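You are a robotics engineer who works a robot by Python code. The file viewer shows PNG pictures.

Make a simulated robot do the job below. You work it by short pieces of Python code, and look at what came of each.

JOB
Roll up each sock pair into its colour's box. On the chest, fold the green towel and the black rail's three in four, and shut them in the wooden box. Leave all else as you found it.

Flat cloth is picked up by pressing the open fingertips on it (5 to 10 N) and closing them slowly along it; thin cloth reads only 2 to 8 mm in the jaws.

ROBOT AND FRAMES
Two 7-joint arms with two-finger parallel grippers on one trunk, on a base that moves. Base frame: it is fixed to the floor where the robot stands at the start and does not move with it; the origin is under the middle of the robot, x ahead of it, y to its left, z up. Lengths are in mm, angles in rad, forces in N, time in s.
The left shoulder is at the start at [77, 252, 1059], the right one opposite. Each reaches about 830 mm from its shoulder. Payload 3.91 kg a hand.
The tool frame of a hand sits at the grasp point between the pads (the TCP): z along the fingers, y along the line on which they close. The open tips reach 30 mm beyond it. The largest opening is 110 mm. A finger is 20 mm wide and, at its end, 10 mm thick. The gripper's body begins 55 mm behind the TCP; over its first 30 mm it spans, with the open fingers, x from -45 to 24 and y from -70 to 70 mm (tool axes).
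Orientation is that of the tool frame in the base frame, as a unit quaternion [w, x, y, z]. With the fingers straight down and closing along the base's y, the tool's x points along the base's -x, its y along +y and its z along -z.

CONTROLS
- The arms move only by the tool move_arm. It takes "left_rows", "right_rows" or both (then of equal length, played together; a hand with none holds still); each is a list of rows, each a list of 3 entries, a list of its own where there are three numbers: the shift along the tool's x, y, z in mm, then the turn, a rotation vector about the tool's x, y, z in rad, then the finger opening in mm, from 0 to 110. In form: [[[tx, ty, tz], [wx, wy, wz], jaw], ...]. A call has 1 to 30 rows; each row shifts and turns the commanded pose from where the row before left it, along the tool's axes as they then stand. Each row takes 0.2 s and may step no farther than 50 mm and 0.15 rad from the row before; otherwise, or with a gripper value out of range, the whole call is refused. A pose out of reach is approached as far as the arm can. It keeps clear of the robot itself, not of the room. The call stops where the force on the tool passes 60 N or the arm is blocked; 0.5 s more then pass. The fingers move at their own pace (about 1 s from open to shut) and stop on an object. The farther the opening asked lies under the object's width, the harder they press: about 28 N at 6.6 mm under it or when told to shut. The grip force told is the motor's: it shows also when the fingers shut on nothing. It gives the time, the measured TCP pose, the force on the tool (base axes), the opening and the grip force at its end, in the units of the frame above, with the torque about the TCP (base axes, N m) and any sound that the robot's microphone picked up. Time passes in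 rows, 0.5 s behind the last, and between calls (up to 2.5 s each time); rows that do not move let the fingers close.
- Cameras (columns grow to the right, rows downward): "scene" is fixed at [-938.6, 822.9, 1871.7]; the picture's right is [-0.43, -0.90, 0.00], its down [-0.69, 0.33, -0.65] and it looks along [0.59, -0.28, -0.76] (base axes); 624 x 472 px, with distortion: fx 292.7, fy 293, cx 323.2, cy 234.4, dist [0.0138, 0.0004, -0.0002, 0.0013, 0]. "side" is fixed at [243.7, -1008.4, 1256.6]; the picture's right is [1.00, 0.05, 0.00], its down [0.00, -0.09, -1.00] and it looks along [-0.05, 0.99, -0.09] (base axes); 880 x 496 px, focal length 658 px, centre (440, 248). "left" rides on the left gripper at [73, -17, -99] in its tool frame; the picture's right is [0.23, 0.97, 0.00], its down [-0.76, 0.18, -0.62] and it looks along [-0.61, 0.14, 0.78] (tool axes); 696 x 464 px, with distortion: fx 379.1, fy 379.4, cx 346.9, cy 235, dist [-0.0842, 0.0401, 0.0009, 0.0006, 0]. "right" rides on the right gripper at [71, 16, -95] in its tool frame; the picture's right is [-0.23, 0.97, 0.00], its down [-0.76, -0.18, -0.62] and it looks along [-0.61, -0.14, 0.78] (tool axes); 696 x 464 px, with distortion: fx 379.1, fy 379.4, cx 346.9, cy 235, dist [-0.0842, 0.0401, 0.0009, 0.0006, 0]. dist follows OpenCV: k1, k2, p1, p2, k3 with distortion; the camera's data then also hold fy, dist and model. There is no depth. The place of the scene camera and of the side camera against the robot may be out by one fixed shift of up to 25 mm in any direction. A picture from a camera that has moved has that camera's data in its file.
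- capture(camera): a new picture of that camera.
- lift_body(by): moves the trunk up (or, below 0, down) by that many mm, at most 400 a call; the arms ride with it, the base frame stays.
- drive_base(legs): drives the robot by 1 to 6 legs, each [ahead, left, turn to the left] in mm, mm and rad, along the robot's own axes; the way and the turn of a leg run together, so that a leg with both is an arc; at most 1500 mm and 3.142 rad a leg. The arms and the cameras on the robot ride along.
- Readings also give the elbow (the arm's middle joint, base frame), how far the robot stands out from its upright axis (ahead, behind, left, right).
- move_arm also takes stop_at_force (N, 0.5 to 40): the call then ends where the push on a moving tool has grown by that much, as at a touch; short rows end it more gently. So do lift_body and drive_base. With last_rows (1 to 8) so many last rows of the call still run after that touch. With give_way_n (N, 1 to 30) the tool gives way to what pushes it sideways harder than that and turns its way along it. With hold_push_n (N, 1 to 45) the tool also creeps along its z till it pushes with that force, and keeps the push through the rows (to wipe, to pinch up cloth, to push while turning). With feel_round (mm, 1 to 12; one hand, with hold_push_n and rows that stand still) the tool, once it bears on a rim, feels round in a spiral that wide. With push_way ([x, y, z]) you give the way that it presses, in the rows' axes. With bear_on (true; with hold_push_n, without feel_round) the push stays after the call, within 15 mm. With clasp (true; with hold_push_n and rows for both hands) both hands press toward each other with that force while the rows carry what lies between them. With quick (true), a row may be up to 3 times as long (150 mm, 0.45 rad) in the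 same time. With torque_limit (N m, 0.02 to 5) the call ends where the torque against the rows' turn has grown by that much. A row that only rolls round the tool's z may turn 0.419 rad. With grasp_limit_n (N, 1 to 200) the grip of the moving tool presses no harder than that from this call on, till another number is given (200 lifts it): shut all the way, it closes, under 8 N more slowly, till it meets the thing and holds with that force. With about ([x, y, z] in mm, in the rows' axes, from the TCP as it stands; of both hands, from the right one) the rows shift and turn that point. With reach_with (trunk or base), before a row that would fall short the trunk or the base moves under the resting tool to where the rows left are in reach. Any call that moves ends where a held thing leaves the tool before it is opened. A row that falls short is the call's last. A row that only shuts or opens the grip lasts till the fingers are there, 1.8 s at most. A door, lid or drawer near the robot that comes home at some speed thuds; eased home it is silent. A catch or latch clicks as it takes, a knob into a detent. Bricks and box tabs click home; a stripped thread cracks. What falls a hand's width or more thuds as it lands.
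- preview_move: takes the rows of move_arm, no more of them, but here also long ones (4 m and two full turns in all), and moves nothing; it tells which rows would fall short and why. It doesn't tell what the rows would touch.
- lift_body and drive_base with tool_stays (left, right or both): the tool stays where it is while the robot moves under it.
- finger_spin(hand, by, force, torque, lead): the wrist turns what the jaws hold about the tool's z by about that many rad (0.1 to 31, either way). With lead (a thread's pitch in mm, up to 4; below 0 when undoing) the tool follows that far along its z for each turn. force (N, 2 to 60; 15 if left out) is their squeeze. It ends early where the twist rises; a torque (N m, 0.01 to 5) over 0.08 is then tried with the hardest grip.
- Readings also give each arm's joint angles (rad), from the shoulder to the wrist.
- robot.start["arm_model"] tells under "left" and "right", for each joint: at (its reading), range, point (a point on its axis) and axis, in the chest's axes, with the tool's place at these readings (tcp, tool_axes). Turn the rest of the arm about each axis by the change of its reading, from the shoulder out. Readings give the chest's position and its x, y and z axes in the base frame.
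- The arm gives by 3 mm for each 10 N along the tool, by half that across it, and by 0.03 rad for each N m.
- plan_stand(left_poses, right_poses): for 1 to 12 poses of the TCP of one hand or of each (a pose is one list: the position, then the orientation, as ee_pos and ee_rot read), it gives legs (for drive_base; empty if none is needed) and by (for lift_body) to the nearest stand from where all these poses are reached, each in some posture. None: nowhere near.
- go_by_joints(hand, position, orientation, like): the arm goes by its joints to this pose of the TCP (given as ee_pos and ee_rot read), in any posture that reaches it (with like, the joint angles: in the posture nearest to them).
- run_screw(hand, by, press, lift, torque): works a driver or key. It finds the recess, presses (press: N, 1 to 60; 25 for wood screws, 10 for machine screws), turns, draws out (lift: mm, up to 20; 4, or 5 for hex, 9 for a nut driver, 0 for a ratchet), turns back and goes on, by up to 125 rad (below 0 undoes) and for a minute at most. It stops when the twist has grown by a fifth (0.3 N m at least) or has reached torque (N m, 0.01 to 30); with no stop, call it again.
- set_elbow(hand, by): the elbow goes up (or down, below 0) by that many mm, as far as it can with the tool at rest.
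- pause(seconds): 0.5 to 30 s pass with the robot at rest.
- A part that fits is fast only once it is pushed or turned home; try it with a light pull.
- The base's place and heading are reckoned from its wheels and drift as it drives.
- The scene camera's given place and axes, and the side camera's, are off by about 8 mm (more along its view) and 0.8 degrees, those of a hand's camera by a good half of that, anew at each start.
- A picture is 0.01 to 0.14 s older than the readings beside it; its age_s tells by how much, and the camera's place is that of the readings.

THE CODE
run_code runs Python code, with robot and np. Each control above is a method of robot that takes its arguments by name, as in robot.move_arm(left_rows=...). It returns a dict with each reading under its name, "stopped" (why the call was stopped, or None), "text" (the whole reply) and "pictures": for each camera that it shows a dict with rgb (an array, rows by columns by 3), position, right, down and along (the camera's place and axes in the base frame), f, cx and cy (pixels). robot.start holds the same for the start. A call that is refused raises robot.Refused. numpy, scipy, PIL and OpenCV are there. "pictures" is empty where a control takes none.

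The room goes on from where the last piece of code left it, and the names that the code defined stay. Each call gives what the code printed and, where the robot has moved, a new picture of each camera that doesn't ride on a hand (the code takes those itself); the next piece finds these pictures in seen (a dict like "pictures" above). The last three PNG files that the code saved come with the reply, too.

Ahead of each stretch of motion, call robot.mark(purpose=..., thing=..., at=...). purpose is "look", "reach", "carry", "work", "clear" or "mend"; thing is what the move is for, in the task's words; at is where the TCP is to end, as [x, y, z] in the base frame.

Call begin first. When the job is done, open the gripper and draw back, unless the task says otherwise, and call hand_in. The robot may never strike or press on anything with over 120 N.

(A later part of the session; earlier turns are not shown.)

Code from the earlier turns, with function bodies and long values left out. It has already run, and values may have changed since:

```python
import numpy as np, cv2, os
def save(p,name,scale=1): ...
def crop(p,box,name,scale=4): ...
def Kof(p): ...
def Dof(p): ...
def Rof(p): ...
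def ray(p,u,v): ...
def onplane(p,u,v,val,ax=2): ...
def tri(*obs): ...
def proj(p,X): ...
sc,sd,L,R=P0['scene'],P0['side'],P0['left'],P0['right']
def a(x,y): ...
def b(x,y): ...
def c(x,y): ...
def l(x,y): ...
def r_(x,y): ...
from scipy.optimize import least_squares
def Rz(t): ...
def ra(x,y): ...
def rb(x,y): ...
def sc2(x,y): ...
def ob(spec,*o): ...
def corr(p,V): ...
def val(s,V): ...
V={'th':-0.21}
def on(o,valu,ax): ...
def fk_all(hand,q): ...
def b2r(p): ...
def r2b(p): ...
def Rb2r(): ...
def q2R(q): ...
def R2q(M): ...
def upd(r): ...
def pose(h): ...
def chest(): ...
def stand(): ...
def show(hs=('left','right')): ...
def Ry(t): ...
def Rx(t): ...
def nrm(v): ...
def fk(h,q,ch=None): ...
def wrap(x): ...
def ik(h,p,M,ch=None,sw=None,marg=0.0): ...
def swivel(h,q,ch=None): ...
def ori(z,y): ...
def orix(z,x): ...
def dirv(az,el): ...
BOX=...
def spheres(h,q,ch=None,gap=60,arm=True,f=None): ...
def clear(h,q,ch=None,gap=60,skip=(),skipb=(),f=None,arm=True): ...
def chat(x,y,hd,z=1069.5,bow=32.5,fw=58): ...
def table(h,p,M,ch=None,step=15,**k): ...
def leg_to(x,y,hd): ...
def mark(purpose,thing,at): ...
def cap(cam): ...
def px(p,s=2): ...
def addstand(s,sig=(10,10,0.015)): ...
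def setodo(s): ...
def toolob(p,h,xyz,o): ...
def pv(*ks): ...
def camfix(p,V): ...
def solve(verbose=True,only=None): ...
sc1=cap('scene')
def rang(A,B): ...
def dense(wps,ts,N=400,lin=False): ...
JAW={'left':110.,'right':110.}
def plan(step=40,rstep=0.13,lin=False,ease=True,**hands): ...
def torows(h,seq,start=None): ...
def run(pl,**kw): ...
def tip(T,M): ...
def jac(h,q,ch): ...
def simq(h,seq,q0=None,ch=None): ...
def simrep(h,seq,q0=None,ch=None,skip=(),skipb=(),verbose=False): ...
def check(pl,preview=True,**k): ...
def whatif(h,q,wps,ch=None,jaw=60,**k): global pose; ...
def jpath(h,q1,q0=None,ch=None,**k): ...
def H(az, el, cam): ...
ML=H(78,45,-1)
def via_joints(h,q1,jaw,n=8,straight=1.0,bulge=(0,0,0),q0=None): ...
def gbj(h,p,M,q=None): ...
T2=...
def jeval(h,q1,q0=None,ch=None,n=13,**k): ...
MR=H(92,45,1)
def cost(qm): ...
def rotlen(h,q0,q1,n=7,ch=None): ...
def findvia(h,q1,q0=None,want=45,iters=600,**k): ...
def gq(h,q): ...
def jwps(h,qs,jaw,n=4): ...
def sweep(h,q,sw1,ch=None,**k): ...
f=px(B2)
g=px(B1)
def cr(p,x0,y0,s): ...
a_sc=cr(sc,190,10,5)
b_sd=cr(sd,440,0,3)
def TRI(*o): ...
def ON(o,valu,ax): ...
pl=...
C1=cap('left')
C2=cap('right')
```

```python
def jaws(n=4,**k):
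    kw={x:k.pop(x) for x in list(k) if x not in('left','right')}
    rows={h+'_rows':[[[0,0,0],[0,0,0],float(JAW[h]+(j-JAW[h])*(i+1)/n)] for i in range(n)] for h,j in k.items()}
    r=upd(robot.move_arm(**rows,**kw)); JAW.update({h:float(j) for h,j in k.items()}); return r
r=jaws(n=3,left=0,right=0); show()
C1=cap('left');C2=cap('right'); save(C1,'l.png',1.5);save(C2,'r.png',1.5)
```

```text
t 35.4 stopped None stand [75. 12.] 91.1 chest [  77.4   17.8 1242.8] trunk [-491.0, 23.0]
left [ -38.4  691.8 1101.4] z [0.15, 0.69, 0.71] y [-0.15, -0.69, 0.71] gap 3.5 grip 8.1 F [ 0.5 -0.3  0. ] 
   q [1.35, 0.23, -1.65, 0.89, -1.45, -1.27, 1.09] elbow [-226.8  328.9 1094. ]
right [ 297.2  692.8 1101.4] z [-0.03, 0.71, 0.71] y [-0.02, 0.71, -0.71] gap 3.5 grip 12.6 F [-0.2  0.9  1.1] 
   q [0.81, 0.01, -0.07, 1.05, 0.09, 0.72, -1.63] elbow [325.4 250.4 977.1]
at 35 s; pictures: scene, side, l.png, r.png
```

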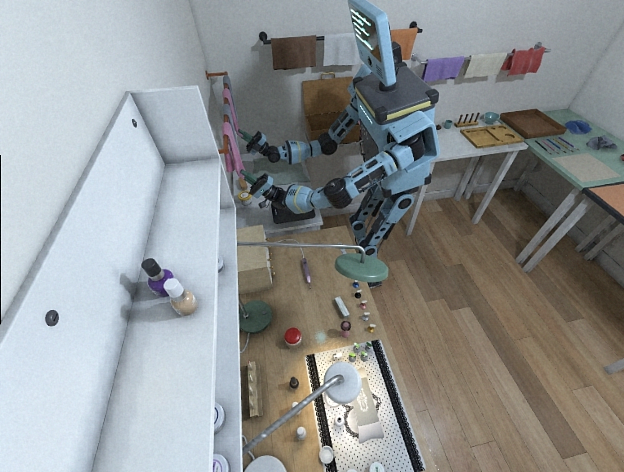

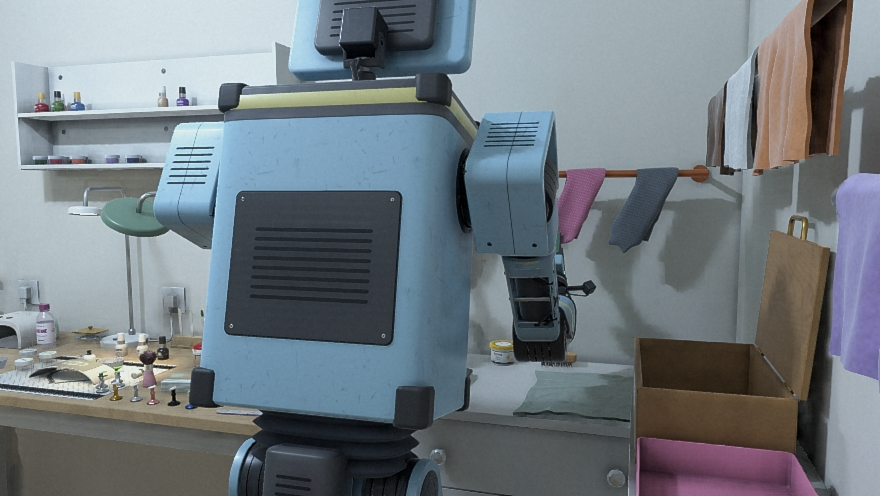

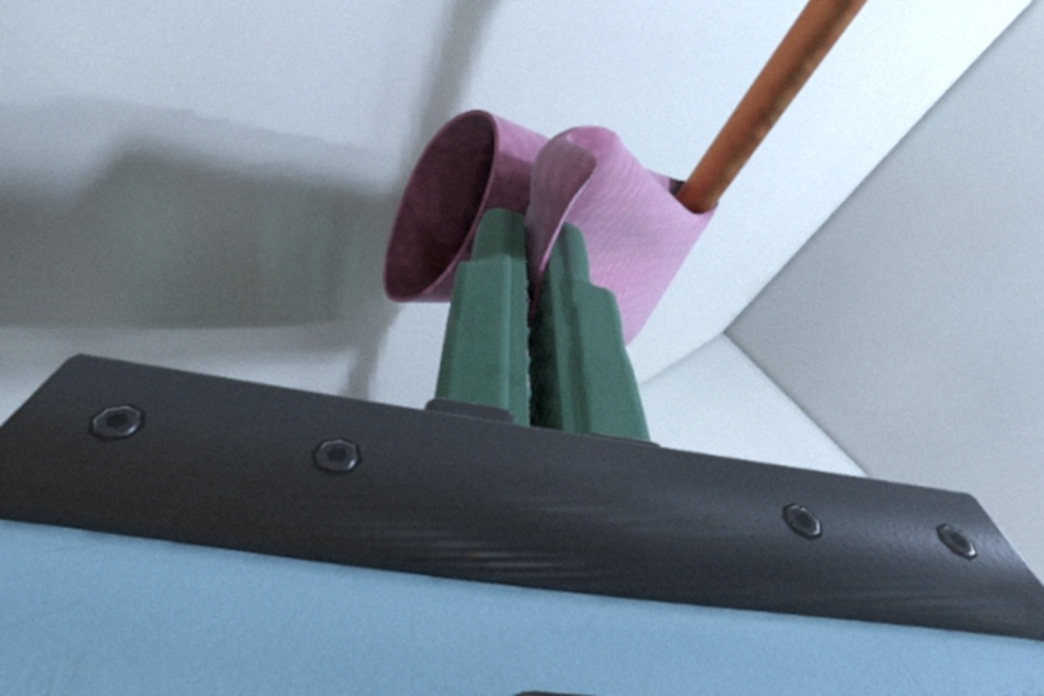

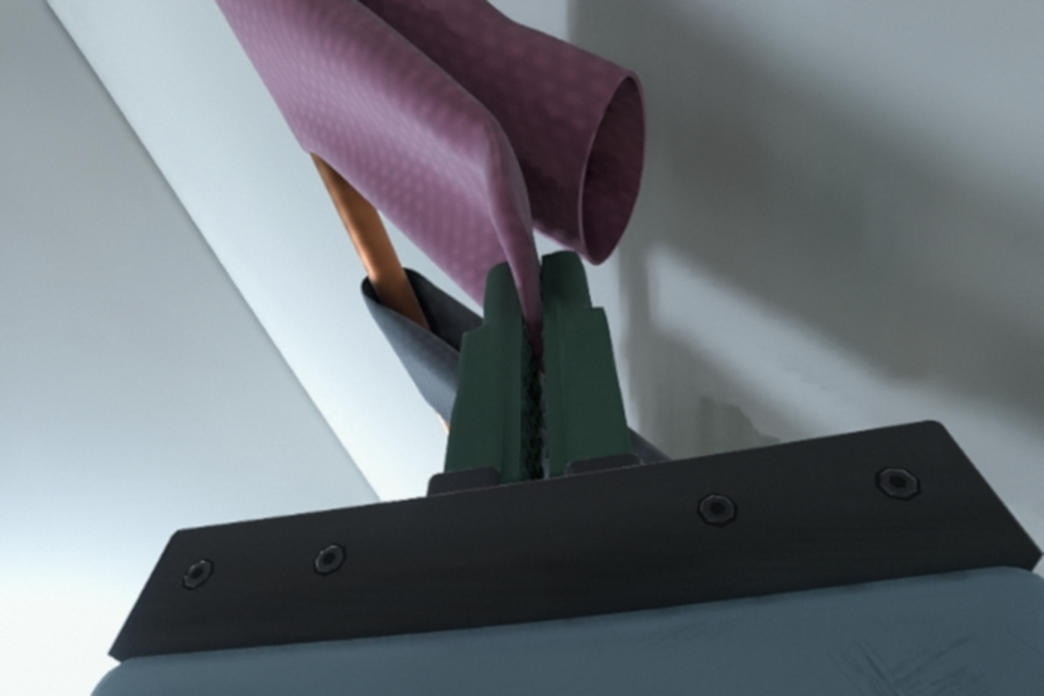

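```python
BOX['socks']=[90,250,712,750,1080,1280]; BOX['socks2']=[418,578,712,750,1080,1280]
pl=plan(step=42,left=[(tip([-30,625,1215],ML),H(78,40,-1)),(tip([-10,500,1500],H(72,20,-1)),H(72,20,-1))],
        right=[(tip([305,625,1215],MR),H(91,42,1)),(tip([350,500,1500],H(88,25,1)),H(88,25,1))])
check(pl,verbose=True)
```

```text
left rows 12 short [] maxjump 0.27 jmargin 0.25 minclear ((85, 'cam', 'drawers'), 0) q_end [2.08, 0.67, -1.21, 2.2, 0.23, -1.24, -0.18] sw 85
   0 [1.36, 0.32, -1.63, 1.1, -1.41, -1.26, 0.97] 88 (85, 'cam', 'drawers')
   1 [1.38, 0.43, -1.61, 1.36, -1.34, -1.23, 0.79] 86 (108, 'finger', 'orail')
   2 [1.4, 0.51, -1.58, 1.58, -1.25, -1.21, 0.64] 85 (105, 'finger', 'orail')
   3 [1.43, 0.57, -1.55, 1.75, -1.14, -1.19, 0.5] 84 (108, 'finger', 'orail')
   4 [1.48, 0.63, -1.52, 1.91, -1.0, -1.17, 0.37] 83 (122, 'finger', 'orail')
   5 [1.54, 0.66, -1.48, 2.04, -0.84, -1.17, 0.24] 83 (126, 'upper', 'lamp')
   6 [1.62, 0.69, -1.44, 2.14, -0.66, -1.18, 0.13] 83 (119, 'upper', 'lamp')
   7 [1.71, 0.7, -1.4, 2.22, -0.46, -1.2, 0.04] 83 (116, 'upper', 'lamp')
   8 [1.81, 0.7, -1.35, 2.26, -0.26, -1.22, -0.03] 84 (115, 'upper', 'lamp')
   9 [1.92, 0.7, -1.29, 2.26, -0.06, -1.24, -0.09] 85 (121, 'upper', 'lamp')
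   10 [2.03, 0.68, -1.24, 2.23, 0.14, -1.24, -0.15] 85 (133, 'upper', 'lamp')
   11 [2.08, 0.67, -1.21, 2.2, 0.23, -1.24, -0.18] 85 (141, 'upper', 'lamp')
right rows 12 short [] maxjump 0.24 jmargin 0.13 minclear ((42, 'finger', 'socks'), 0) q_end [1.29, -0.04, 0.09, 2.33, 0.0, -1.38, -1.68] sw -7
   0 [0.74, 0.01, -0.06, 1.23, 0.09, 0.61, -1.64] 2 (42, 'finger', 'socks')
   1 [0.65, 0.0, -0.05, 1.47, 0.09, 0.44, -1.66] 1 (60, 'finger', 'socks')
   2 [0.59, -0.01, -0.03, 1.67, 0.09, 0.28, -1.68] 0 (83, 'finger', 'socks')
   3 [0.56, -0.02, -0.02, 1.84, 0.09, 0.11, -1.69] -1 (105, 'finger', 'socks')
   4 [0.56, -0.04, 0.0, 2.0, 0.08, -0.09, -1.7] -2 (110, 'upper', 'wbF')
   5 [0.59, -0.06, 0.02, 2.13, 0.07, -0.29, -1.7] -4 (115, 'upper', 'wbF')
   6 [0.65, -0.08, 0.04, 2.24, 0.06, -0.5, -1.7] -5 (121, 'upper', 'wbF')
   7 [0.75, -0.08, 0.05, 2.32, 0.04, -0.71, -1.7] -6 (124, 'upper', 'wbF')
   8 [0.88, -0.08, 0.06, 2.37, 0.02, -0.93, -1.69] -6 (126, 'upper', 'wbF')
   9 [1.04, -0.07, 0.08, 2.38, 0.01, -1.13, -1.69] -6 (131, 'upper', 'wbF')
   10 [1.21, -0.05, 0.09, 2.35, 0.0, -1.31, -1.68] -7 (147, 'upper', 'wbF')
   11 [1.29, -0.04, 0.09, 2.33, 0.0, -1.38, -1.68] -7 (161, 'upper', 'wbL')
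every row is in reach
at 35 s; pictures: scene, side
```

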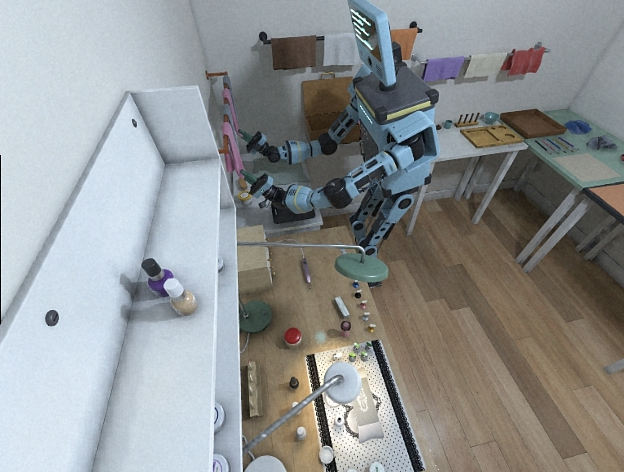

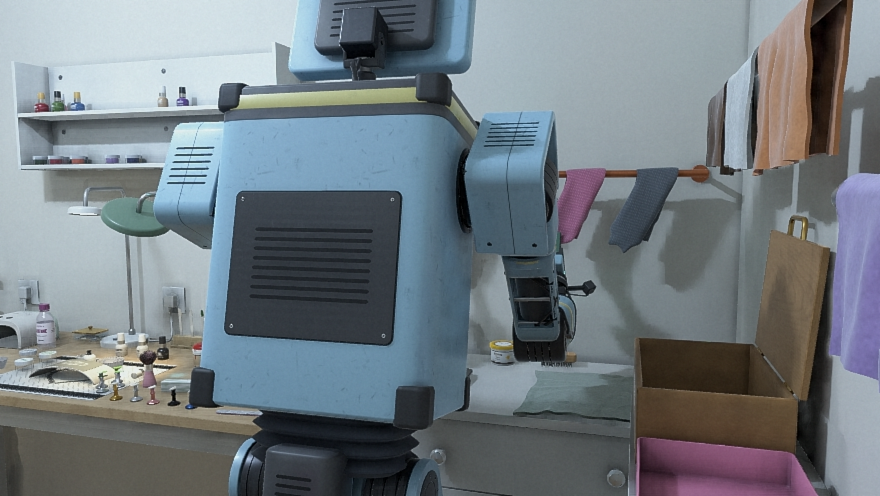

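```python
pl=plan(step=38,left=[(tip([-30,620,1215],ML),H(78,40,-1)),(tip([-10,492,1520],H(72,20,-1)),H(72,20,-1))],
        right=[(tip([305,620,1215],MR),H(91,42,1)),(tip([350,492,1520],H(88,25,1)),H(88,25,1))])
mark('carry','pink socks',pl['left'][-1][0])
run(pl); show()
C1=cap('left');C2=cap('right'); s1=cap('scene'); s2=cap('side')
def duo(p1,p2,name='h.png',s=1.3):
    save(np.hstack([p1['rgb'],p2['rgb']]),name,s)
duo(C1,C2); crop(s1,(190,0,400,220),'a.png',4)
```

```text
>> ["left joints allow a turn about the tool's z of: [3.491, -3.491]", "right joints allow a turn about the tool's z of: [0.524, -2.793]"]
t 38.7 stopped None stand [75. 12.] 91.1 chest [  77.4   18.  1242.4] trunk [-491.0, 23.0]
left [ -17.4  464.9 1510.2] z [0.29, 0.9, 0.34] y [-0.1, -0.32, 0.94] gap 3.5 grip 8.3 F [ 0.2 -0.3 -0.3] 
   q [2.12, 0.65, -1.18, 2.18, 0.3, -1.26, -0.22] elbow [-361.   292.3 1337. ]
right [ 350.5  465.  1507.1] z [0.04, 0.91, 0.42] y [0.01, 0.42, -0.91] gap 3.5 grip 11.8 F [0.3 0.6 0.5] 
   q [1.37, -0.07, 0.11, 2.31, -0.02, -1.44, -1.71] elbow [ 303.   357.  1127.9]
at 40 s; pictures: scene, side, h.png, a.png
```

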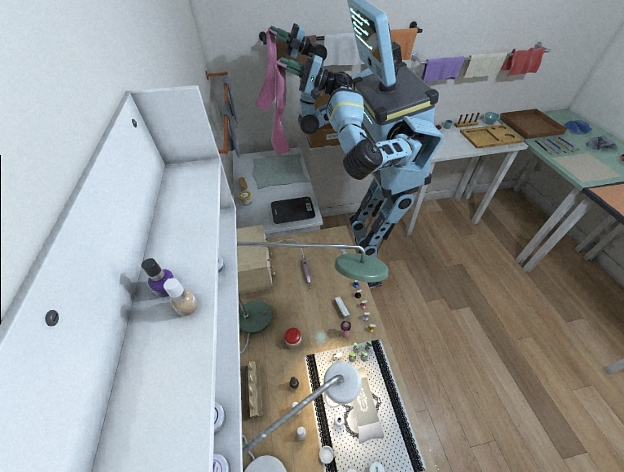

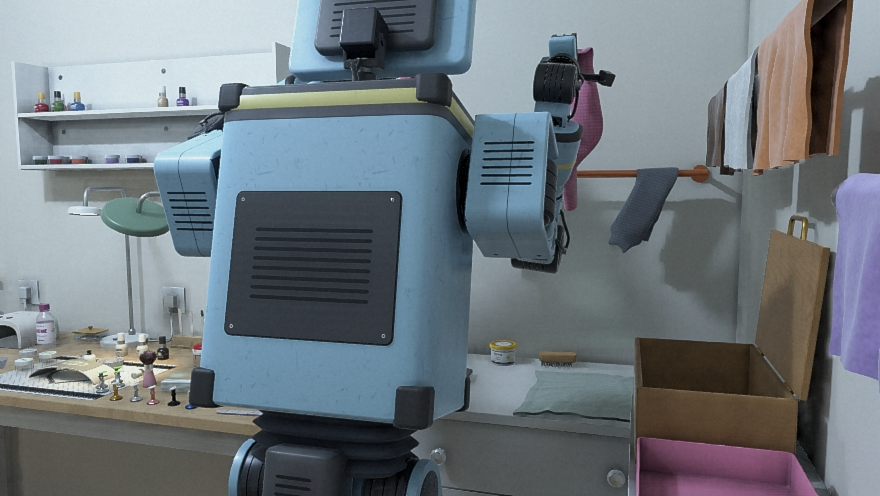

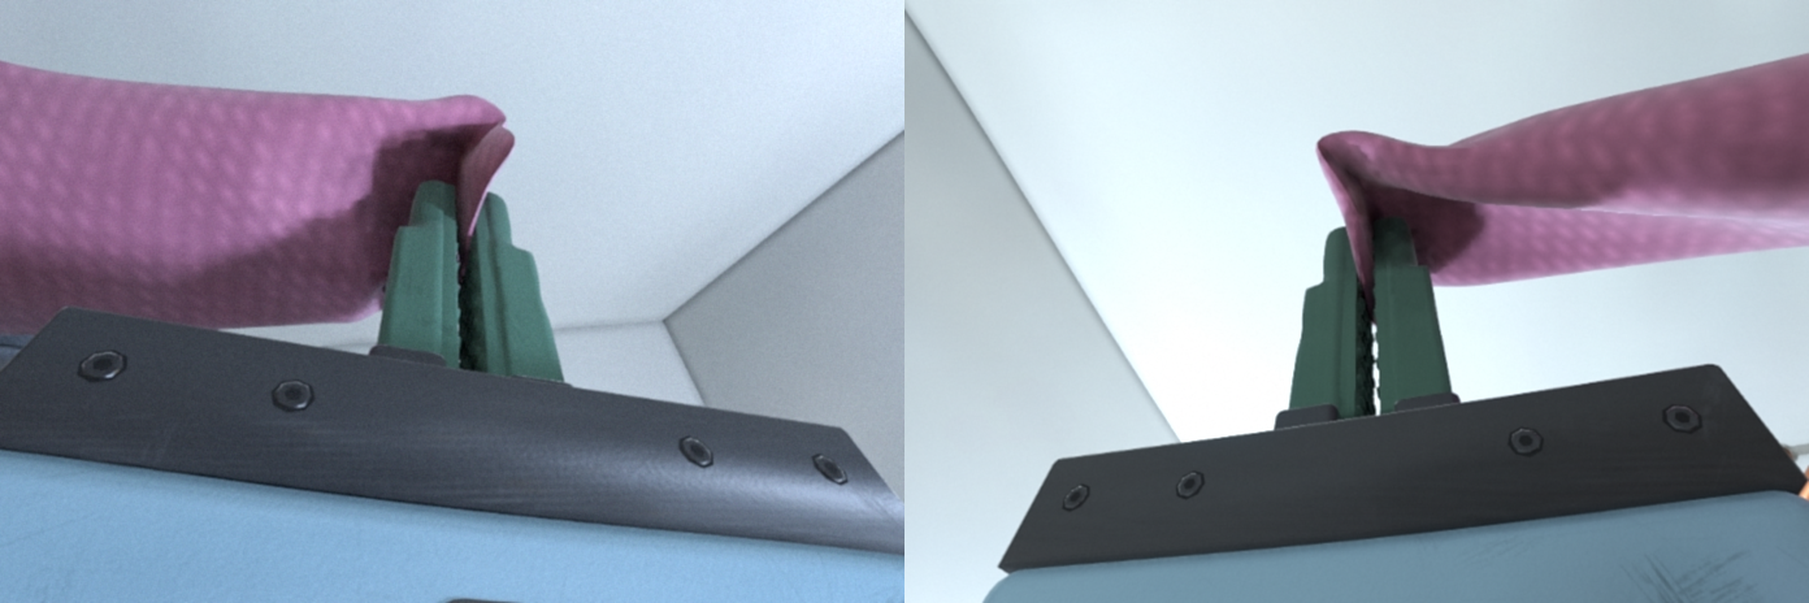

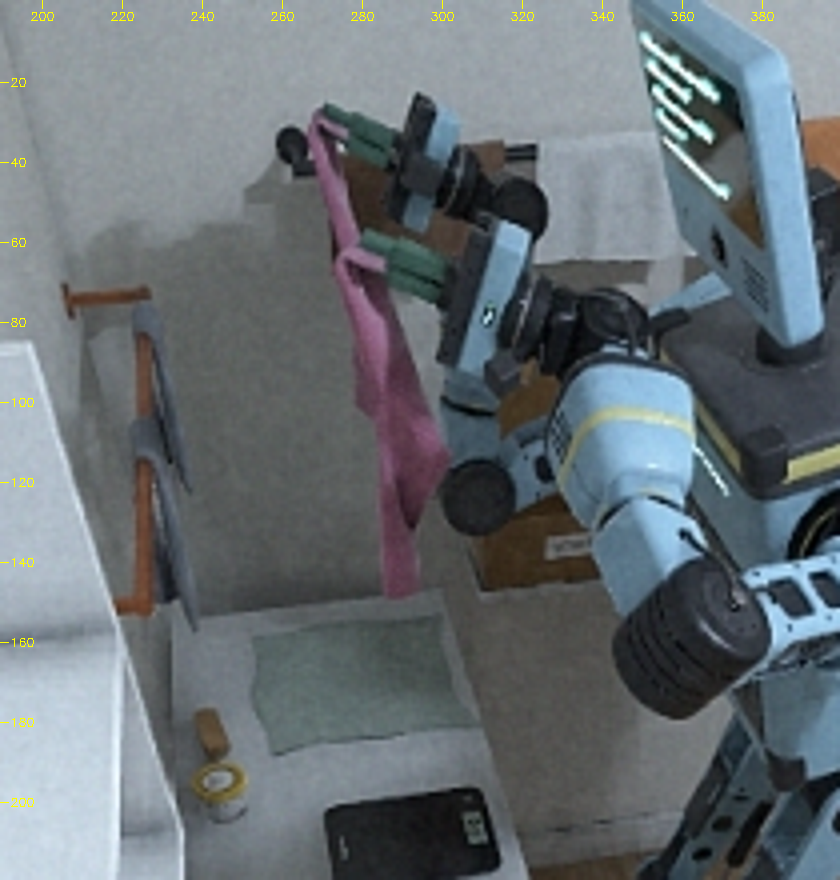

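```python
s1=cap('scene'); s2=cap('side')
crop(s1,(250,10,330,165),'a.png',7); crop(s2,(520,20,640,230),'b.png',5)
print(ON((s2,577,208),500,1),ON((s2,603,120),500,1),ON((s2,593,52),500,1))
print(ON((s1,290,148),505,1),ON((s1,290,148),1150,2))
```

```text
[ 361.6  500.  1196.5] [ 411.6  500.  1378.5] [ 389.1  500.  1517. ]
[-211.6  505.  1308.7] [  42.2  483.3 1150. ]
at 43 s; pictures: a.png, b.png
```

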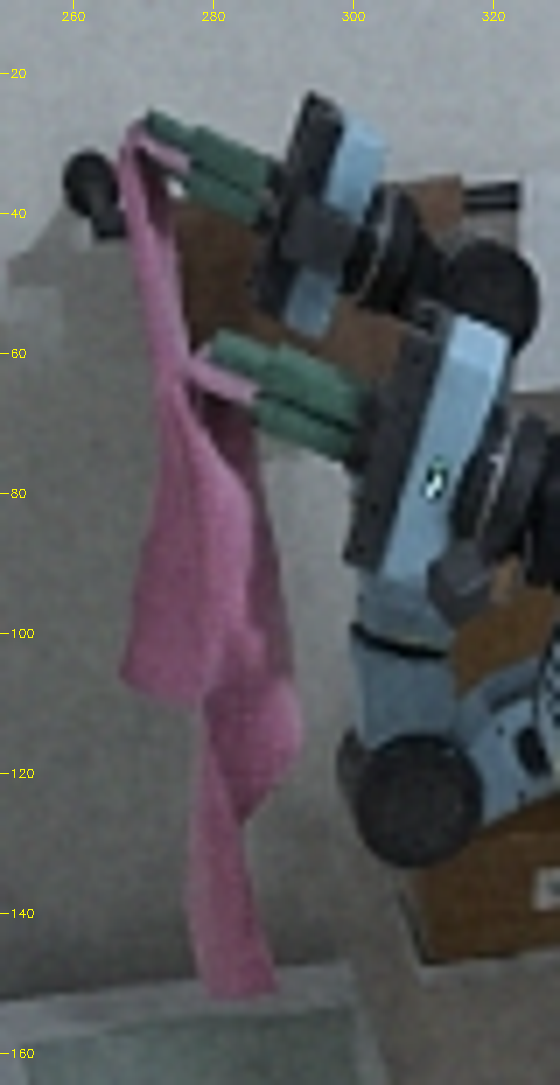

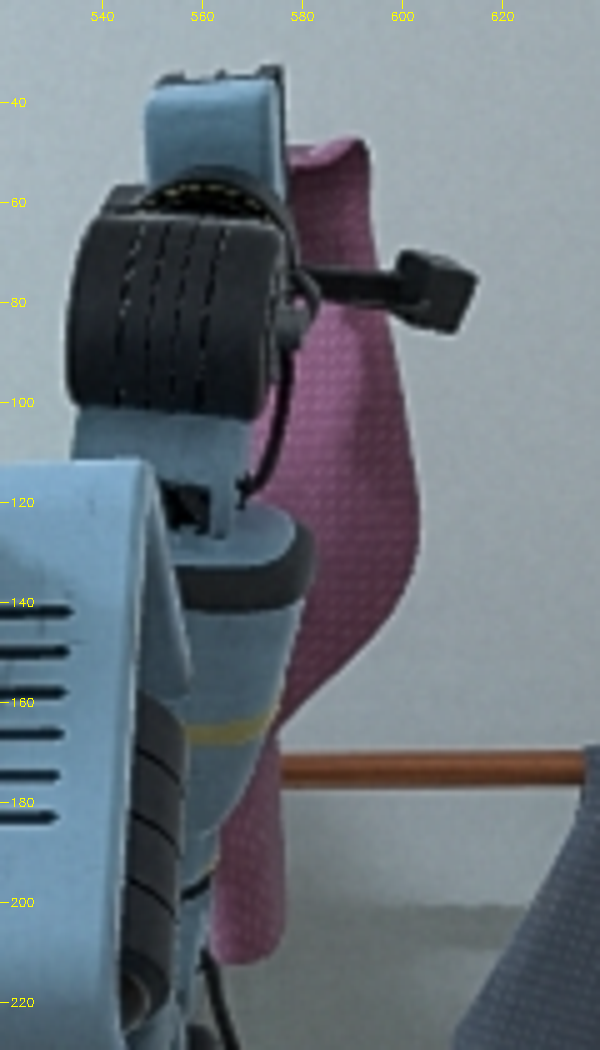

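```python
AZ=68; dl=dirv(AZ,0); TEND=np.array([163,409,797.]); 
def laywps(cam,Tend=TEND,az=AZ,Ls=328,el0=-8,el1=-52,extra=0):
    d=dirv(az,0); w=[]
    for h,s in((Ls+45,Ls+2),(Ls-10,Ls-14),(Ls*.6,Ls*.6-14),(Ls*.3,Ls*.3-12),(0,0)):
        el=el1+(el0-el1)*min(1,h/Ls); M=H(az,el,cam); T=Tend+d*s; T[2]=Tend[2]+h-12*min(1,h/60); w.append((tip(T,M),M))
    return w
wl=laywps(-1)
Mm=H(70,5,-1)
pl=plan(step=40,left=[(tip([215,640,1330],Mm),Mm)]+wl); check(pl,skip=('finger',))
for w in wl: print(w[0]+30*w[1][:,2])
```

```text
left rows 26 short [] maxjump 0.16 jmargin 0.1 minclear ((64, 'body', 'socks'), 13) q_end [1.23, 0.1, -1.85, 1.71, 0.27, -1.28, -0.04] sw 76
every row is in reach
[ 286.6  715.  1158. ]
[ 280.6  700.1 1103. ]
[231.5 578.5 981.8]
[195.4 489.1 883.4]
[163. 409. 797.]
at 46 s; pictures: scene, side
```

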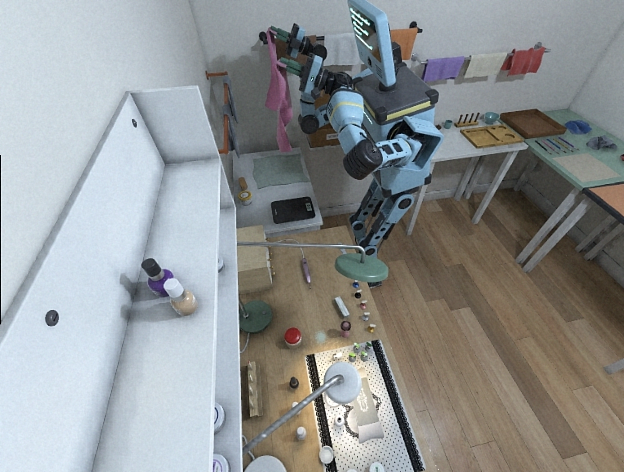

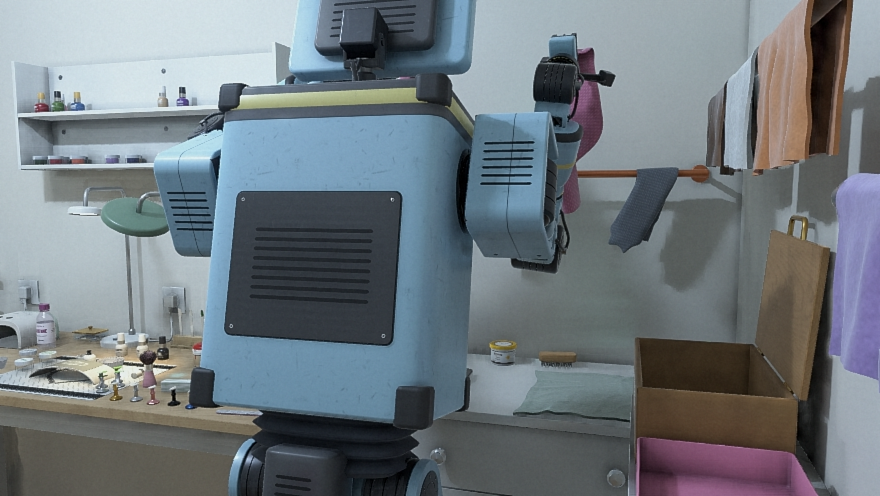

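```python
mark('carry','pink sock',wl[-1][0])
pl=plan(step=34,left=[(tip([215,640,1330],Mm),Mm),wl[0]]); run(pl); show(('left',))
s1=cap('scene'); s2=cap('side'); crop(s1,(200,70,330,230),'a.png',6); crop(s2,(460,160,680,440),'b.png',4)
```

```text
>> ["left joints allow a turn about the tool's z of: [0.349, -0.524]"]
t 49.8 stopped None stand [75. 12.] 91.1 chest [  77.2   17.6 1242.9] trunk [-491.0, 23.0]
left [ 275.   689.4 1162.7] z [0.38, 0.92, -0.13] y [0.05, 0.12, 0.99] gap 3.5 grip 8.2 F [ 0.2 -0.5 -0.4] 
   q [1.67, -0.31, -1.54, 0.77, 0.03, -0.68, -0.1] elbow [ -50.   340.5 1202. ]
at 50 s; pictures: scene, side, a.png, b.png
```

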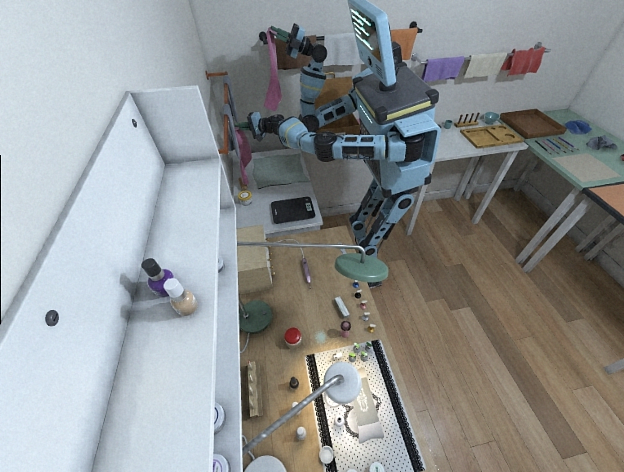

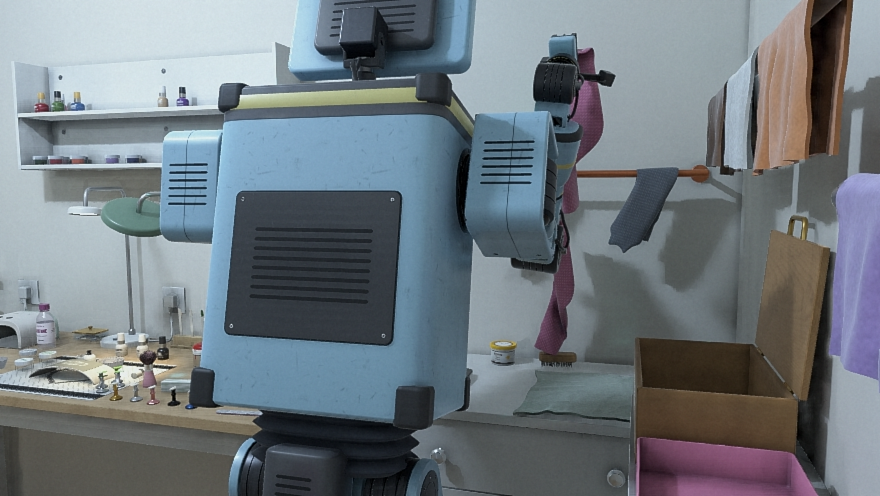

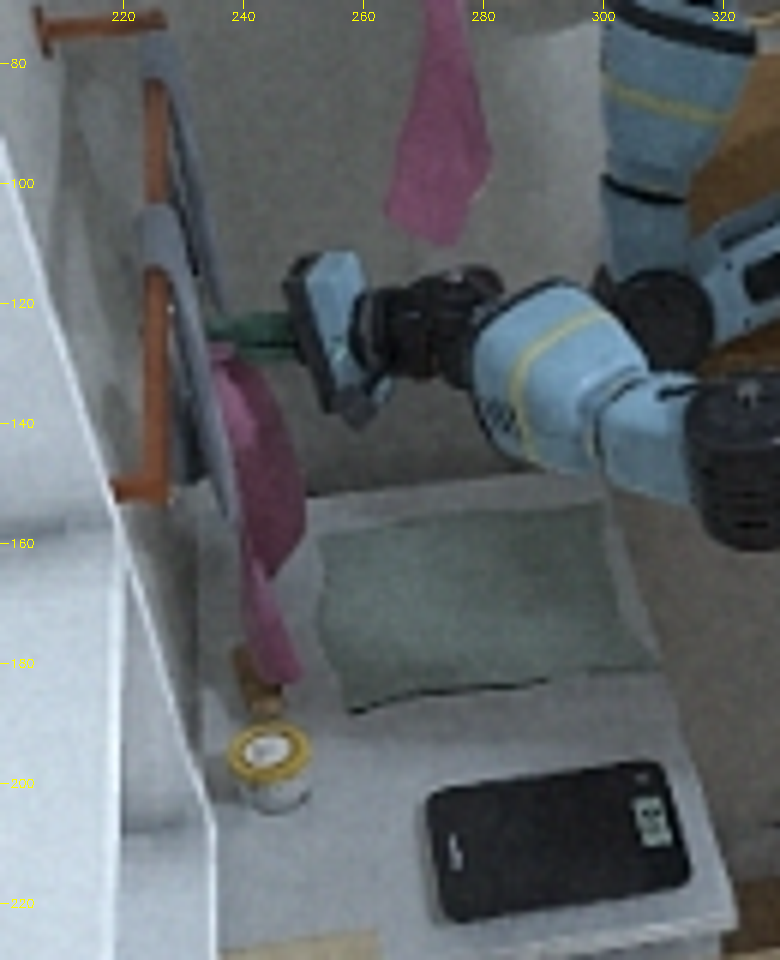

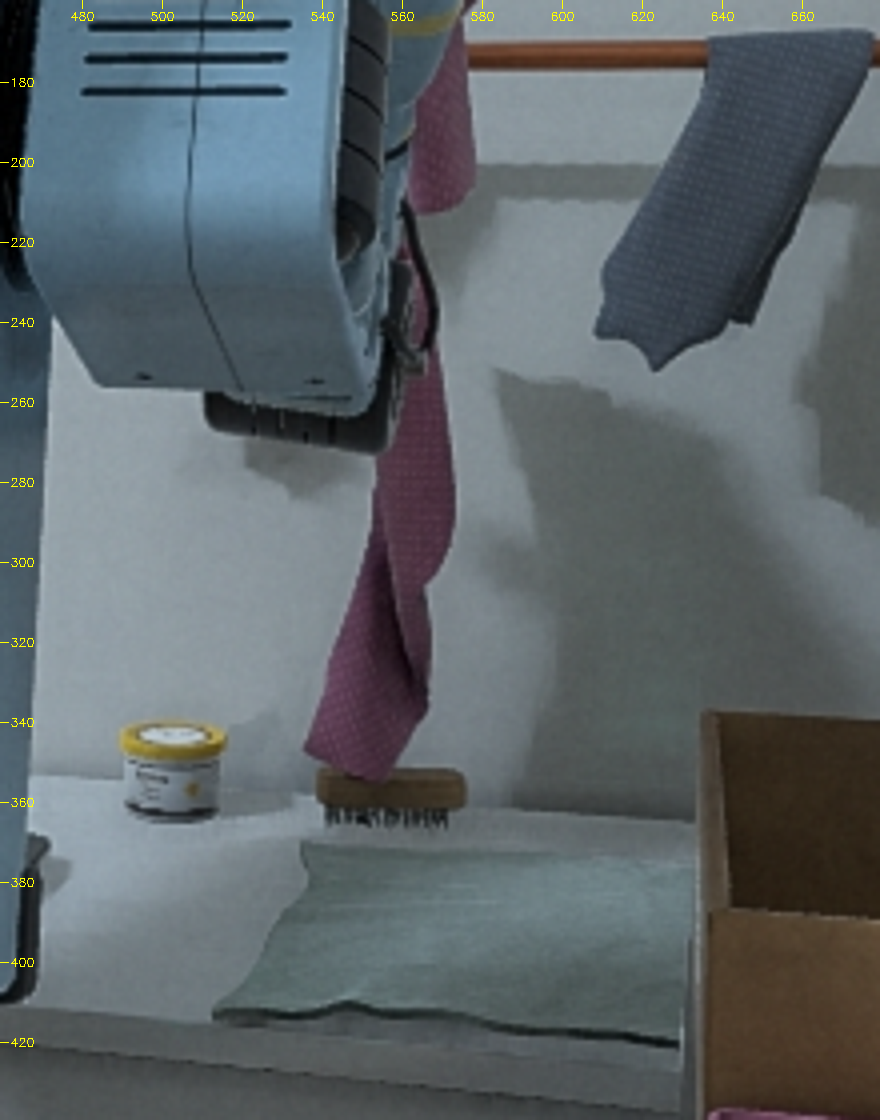

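```python
pl=plan(step=34,left=wl[1:]); run(pl); show(('left',))
s1=cap('scene'); s2=cap('side'); C1=cap('left'); crop(s1,(220,130,330,230),'a.png',8); crop(s2,(460,320,680,440),'b.png',5); save(C1,'l.png',1.5)
```

```text
>> ["left joints allow a turn about the tool's z of: [2.269, -2.793]"]
   off left [-0.  -3.4  1.4] 0.009
t 54.7 stopped None stand [75. 12.] 91.1 chest [  77.5   17.4 1243. ] trunk [-491.0, 23.0]
left [156.1 388.5 822. ] z [0.22, 0.57, -0.79] y [0.29, 0.74, 0.61] gap 3.5 grip 8.3 F [ 0.2  0.1 -0.1] 
   q [1.22, 0.1, -1.84, 1.72, 0.27, -1.29, -0.04] elbow [-184.1  307.8 1050.9]
at 55 s; pictures: scene, side, a.png, b.png, l.png
```

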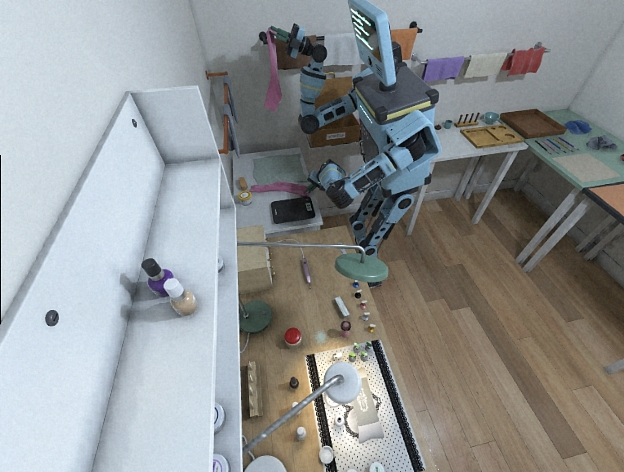

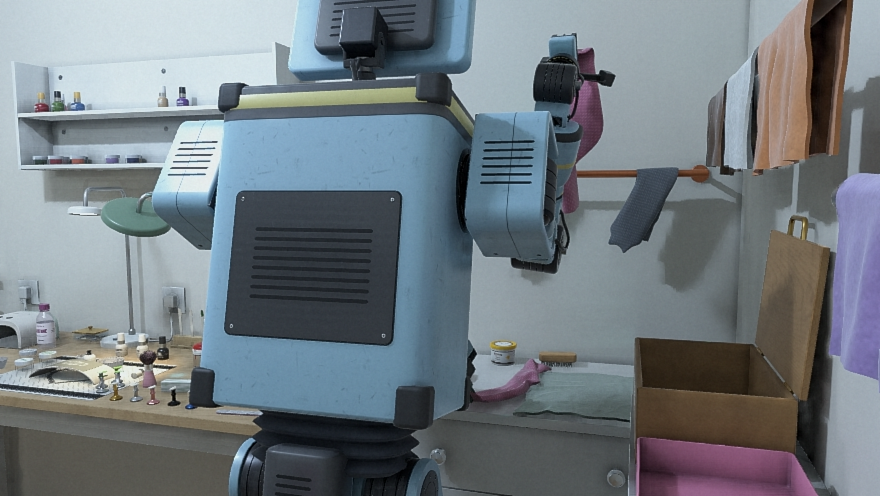

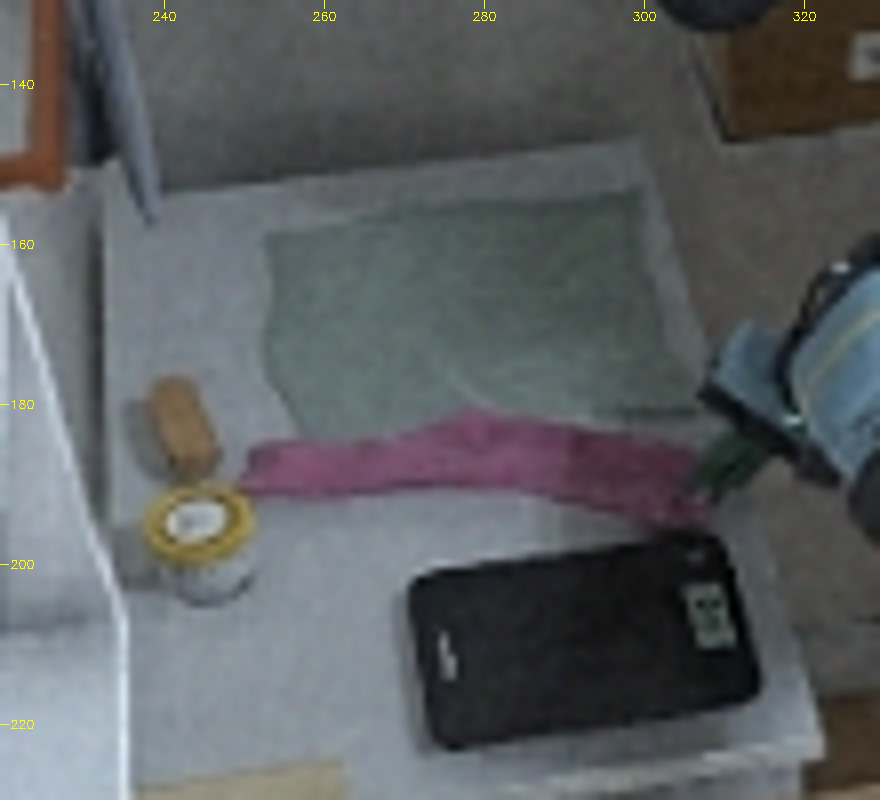

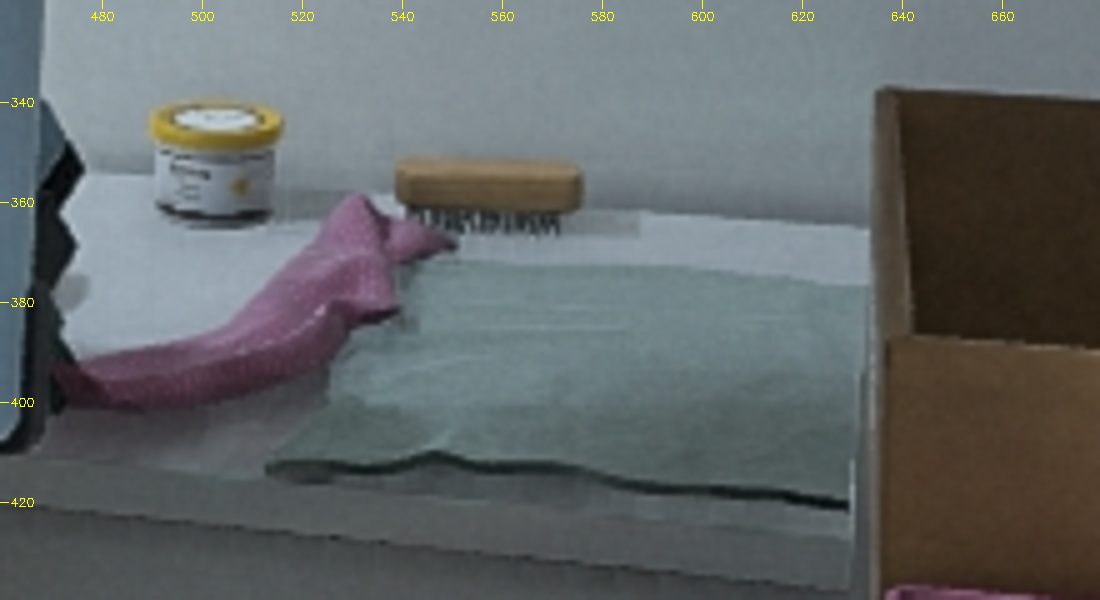

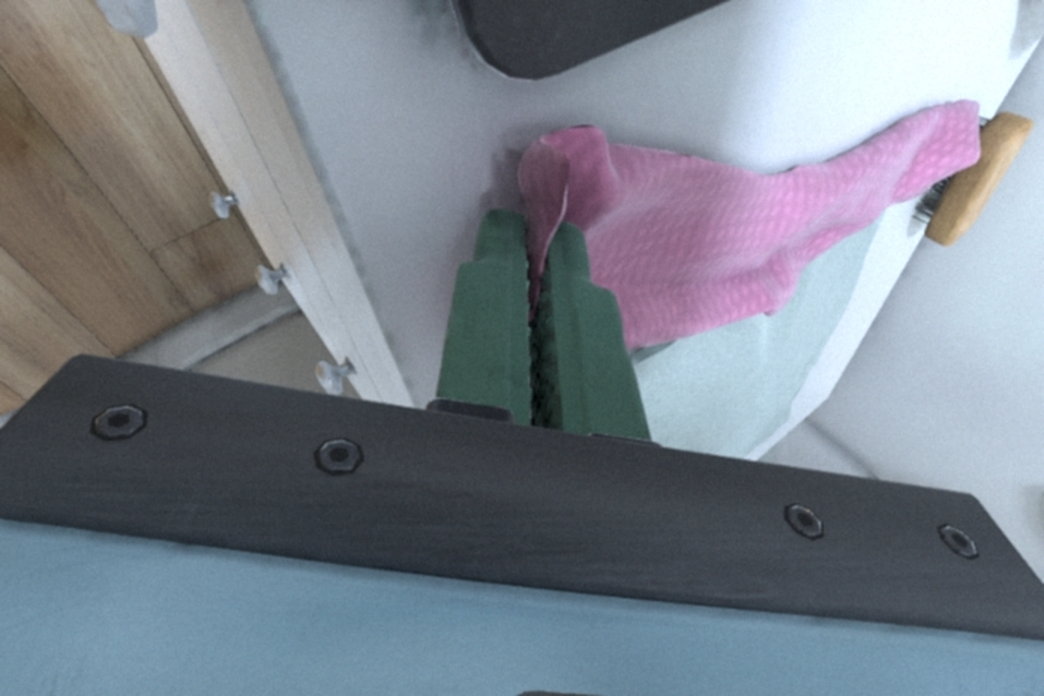

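```python
def aligned(h,p,el,q5,q7,q0=None,ch=None,az=None):
    """posture with joint 6 at zero: TCP at p, fingers at elevation el"""
    q0=np.array([1.2,0.6,-1.4,1.8] if q0 is None else q0[:4],float)
    def rs(x):
        f=fk(h,np.r_[x,q5,0,q7],ch); return np.r_[f['p']-p,300*(f['M'][2,2]-np.sin(np.radians(el)))]
    s=least_squares(rs,q0); return np.r_[s.x,q5,0,q7]
for p,el in(([150,380,1100],0),([130,420,1110],0),([130,420,1110],8),([20,400,1100],0)):
    q=aligned('left',np.array(p,float),el,2.8,2.9); f=fk('left',q)
    print(np.round(q,2).tolist(),'z',np.round(f['M'][:,2],2).tolist(),'y',np.round(f['M'][:,1],2).tolist(),'x',np.round(f['M'][:,0],2).tolist(),'E',f['E'],clear('left',q),round(swivel('left',q)))
```

```text
[1.34, 0.59, -1.52, 2.07, 2.8, 0.0, 2.9] z [0.99, 0.12, -0.0] y [0.02, -0.16, 0.99] x [-0.12, 0.98, 0.16] E [-340.2  293.7 1112.3] (149, 'upper', 'lamp') 78
[1.36, 0.63, -1.48, 2.03, 2.8, 0.0, 2.9] z [0.98, 0.2, 0.0] y [0.04, -0.19, 0.98] x [-0.2, 0.96, 0.2] E [-350.8  291.  1121.3] (137, 'upper', 'lamp') 79
[1.09, 0.58, -1.27, 2.03, 2.8, 0.0, 2.9] z [0.95, 0.27, 0.14] y [-0.13, -0.06, 0.99] x [-0.28, 0.96, 0.02] E [-338.5  259.9 1056.7] (163, 'upper', 'lamp') 66
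[1.13, 0.97, -1.3, 2.25, 2.8, 0.0, 2.9] z [0.94, 0.35, -0.0] y [0.04, -0.11, 0.99] x [-0.35, 0.93, 0.12] E [-435.7  199.7 1113.5] (79, 'upper', 'lamp') 80
at 55 s; pictures: none, as the robot has not moved
```

```python
pL,MLc=pose('left'); Tn=pL+30*MLc[:,2]
qW=aligned('left',np.array([-50,500,1120.]),0,0.3,0.6); fW=fk('left',qW); print(np.round(qW,2),fW['M'][:,2],fW['E'])
wr=laywps(1,Tend=TEND+[2,4,4])
Mm=H(76,8,1)
pl=plan(step=36,left=[(pL-dl*22+[0,0,12],MLc,30),(pL-dl*45+[0,0,45],MLc,50),(fW['p'],fW['M'],70)],
   right=[(pose('right')[0]+[-2,12,-14],pose('right')[1]),(pose('right')[0]+[-8,45,-45],pose('right')[1]),wr[0]])
check(pl,preview=False,skip=('finger',))
q=simq('right',pl['right'])[-1][0]
for s in(None,40,80):
    qq=q if s is None else sweep('right',q,s,skip=('finger',))
    qq=whatif('right',qq,wr[1:],skip=('finger',)); print(fk('right',qq)['E'])
    Mp=orix([0,0,-1],dirv(-18,0)); qq=whatif('right',qq,[([168,430,812],Mp)],skip=('finger','body'))
    Mh=orix([0,0,-1],dirv(10,0)); qq=whatif('right',qq,[([165,385,1150],Mh)],skip=('finger','body')); print(fk('right',qq)['E'])
```

```text
[ 1.2  1.  -1.2  2.1  0.3  0.   0.6] [ 0.8  0.6 -0. ] [-444.9  196.9 1130.5]
left rows 15 short [] maxjump 0.17 jmargin 0.13 minclear ((72, 'upper', 'lamp'), 14) q_end [1.17, 1.01, -1.2, 2.06, 0.31, -0.0, 0.59] sw 80
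right rows 15 short [] maxjump 0.12 jmargin 0.0 minclear ((51, 'body', 'socks'), 14) q_end [0.92, -0.4, 0.08, 1.58, -0.86, -0.86, -1.26] sw -21
right rows 13 short [] maxjump 0.09 jmargin 0.0 minclear ((55, 'body', 'socks'), 0) q_end [-0.03, -0.4, -0.37, 1.91, -0.84, -1.22, -0.95] sw -35
[190.1  -9.5 938.9]
right rows 7 short [] maxjump 0.12 jmargin 0.0 minclear ((102, 'wrist2', 'scale'), 0) q_end [0.42, -0.4, -0.06, 1.63, -0.4, -1.85, -1.2] sw -25
right rows 10 short [1, 2, 3, 4, 5, 6, 7, 8, 9] maxjump 0.08 jmargin 0.0 minclear ((130, 'wrist2', 'scale'), 0) q_end [0.4, -0.4, -0.36, 2.23, -0.52, -1.99, -1.7] sw -17
[187.7 121.5 946.3]
  sweep -21 -> 40 ((51, 'body', 'socks'), -21) [1.13, 0.28, -0.71, 1.58, -0.43, -1.34, -0.58] dz 35
right rows 13 short [] maxjump 0.08 jmargin 0.32 minclear ((31, 'upper', 'wbF'), 4) q_end [0.38, 0.17, -0.9, 1.91, -0.41, -1.68, -0.34] sw 17
[361.5 113.2 913.6]
right rows 7 short [] maxjump 0.12 jmargin 0.12 minclear ((63, 'upper', 'wbF'), 0) q_end [0.56, 0.06, -0.55, 1.63, 0.24, -1.89, -0.66] sw 15
right rows 10 short [] maxjump 0.27 jmargin 0.0 minclear ((22, 'upper', 'wbF'), 2) q_end [1.65, 0.45, -1.09, 2.01, 1.64, -2.01, -0.17] sw 69
[ 442.6  354.8 1208.8]
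  sweep -21 -> 80 ((51, 'body', 'socks'), -21) [1.58, 0.51, -1.4, 1.58, -0.04, -1.46, -0.08] dz 157
right rows 13 short [] maxjump 0.08 jmargin 0.19 minclear ((10, 'upper', 'wbF'), 11) q_end [0.94, 0.38, -1.53, 1.91, 0.1, -1.78, 0.28] sw 60
[420.2 255.8 998.4]
right rows 7 short [] maxjump 0.13 jmargin 0.26 minclear ((4, 'upper', 'wbF'), 2) q_end [1.0, 0.41, -1.23, 1.63, 0.86, -1.58, -0.15] sw 60
right rows 10 short [] maxjump 0.12 jmargin 0.0 minclear ((14, 'upper', 'wbF'), 0) q_end [1.65, 0.45, -1.09, 2.01, 1.64, -2.0, -0.18] sw 70
[ 442.8  354.8 1209.3]
at 55 s; pictures: none, as the robot has not moved
```

```python
qq=sweep('right',q,108,skip=('finger',))
qq=whatif('right',qq,wr[1:],skip=('finger',)); print(fk('right',qq)['E'])
qq=whatif('right',qq,[([168,430,812],Mp)],skip=('finger','body')); qq=whatif('right',qq,[([165,385,1150],Mh)],skip=('finger','body')); print(fk('right',qq)['E'])
print(robot.preview_move(**{h+'_rows':torows(h,s) for h,s in pl.items()})['text'])
```

```text
sweep -21 -> 108 ((51, 'body', 'socks'), -21) [1.95, 0.48, -1.94, 1.58, 0.25, -1.42, 0.28] dz 256
right rows 13 short [] maxjump 0.08 jmargin 0.28 minclear ((55, 'body', 'socks'), 0) q_end [1.34, 0.31, -1.97, 1.91, 0.43, -1.67, 0.68] sw 88
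[ 398.3  331.3 1086.4]
right rows 7 short [] maxjump 0.14 jmargin 0.4 minclear ((84, 'upper', 'wbF'), 0) q_end [1.38, 0.44, -1.75, 1.63, 1.16, -1.26, 0.05] sw 89
right rows 10 short [] maxjump 0.09 jmargin 0.27 minclear ((79, 'upper', 'btow'), 7) q_end [1.92, 0.53, -1.4, 2.01, 1.78, -1.74, -0.21] sw 87
[ 465.5  343.7 1283.5]
every row is in reach
at 55 s; pictures: scene, side
```

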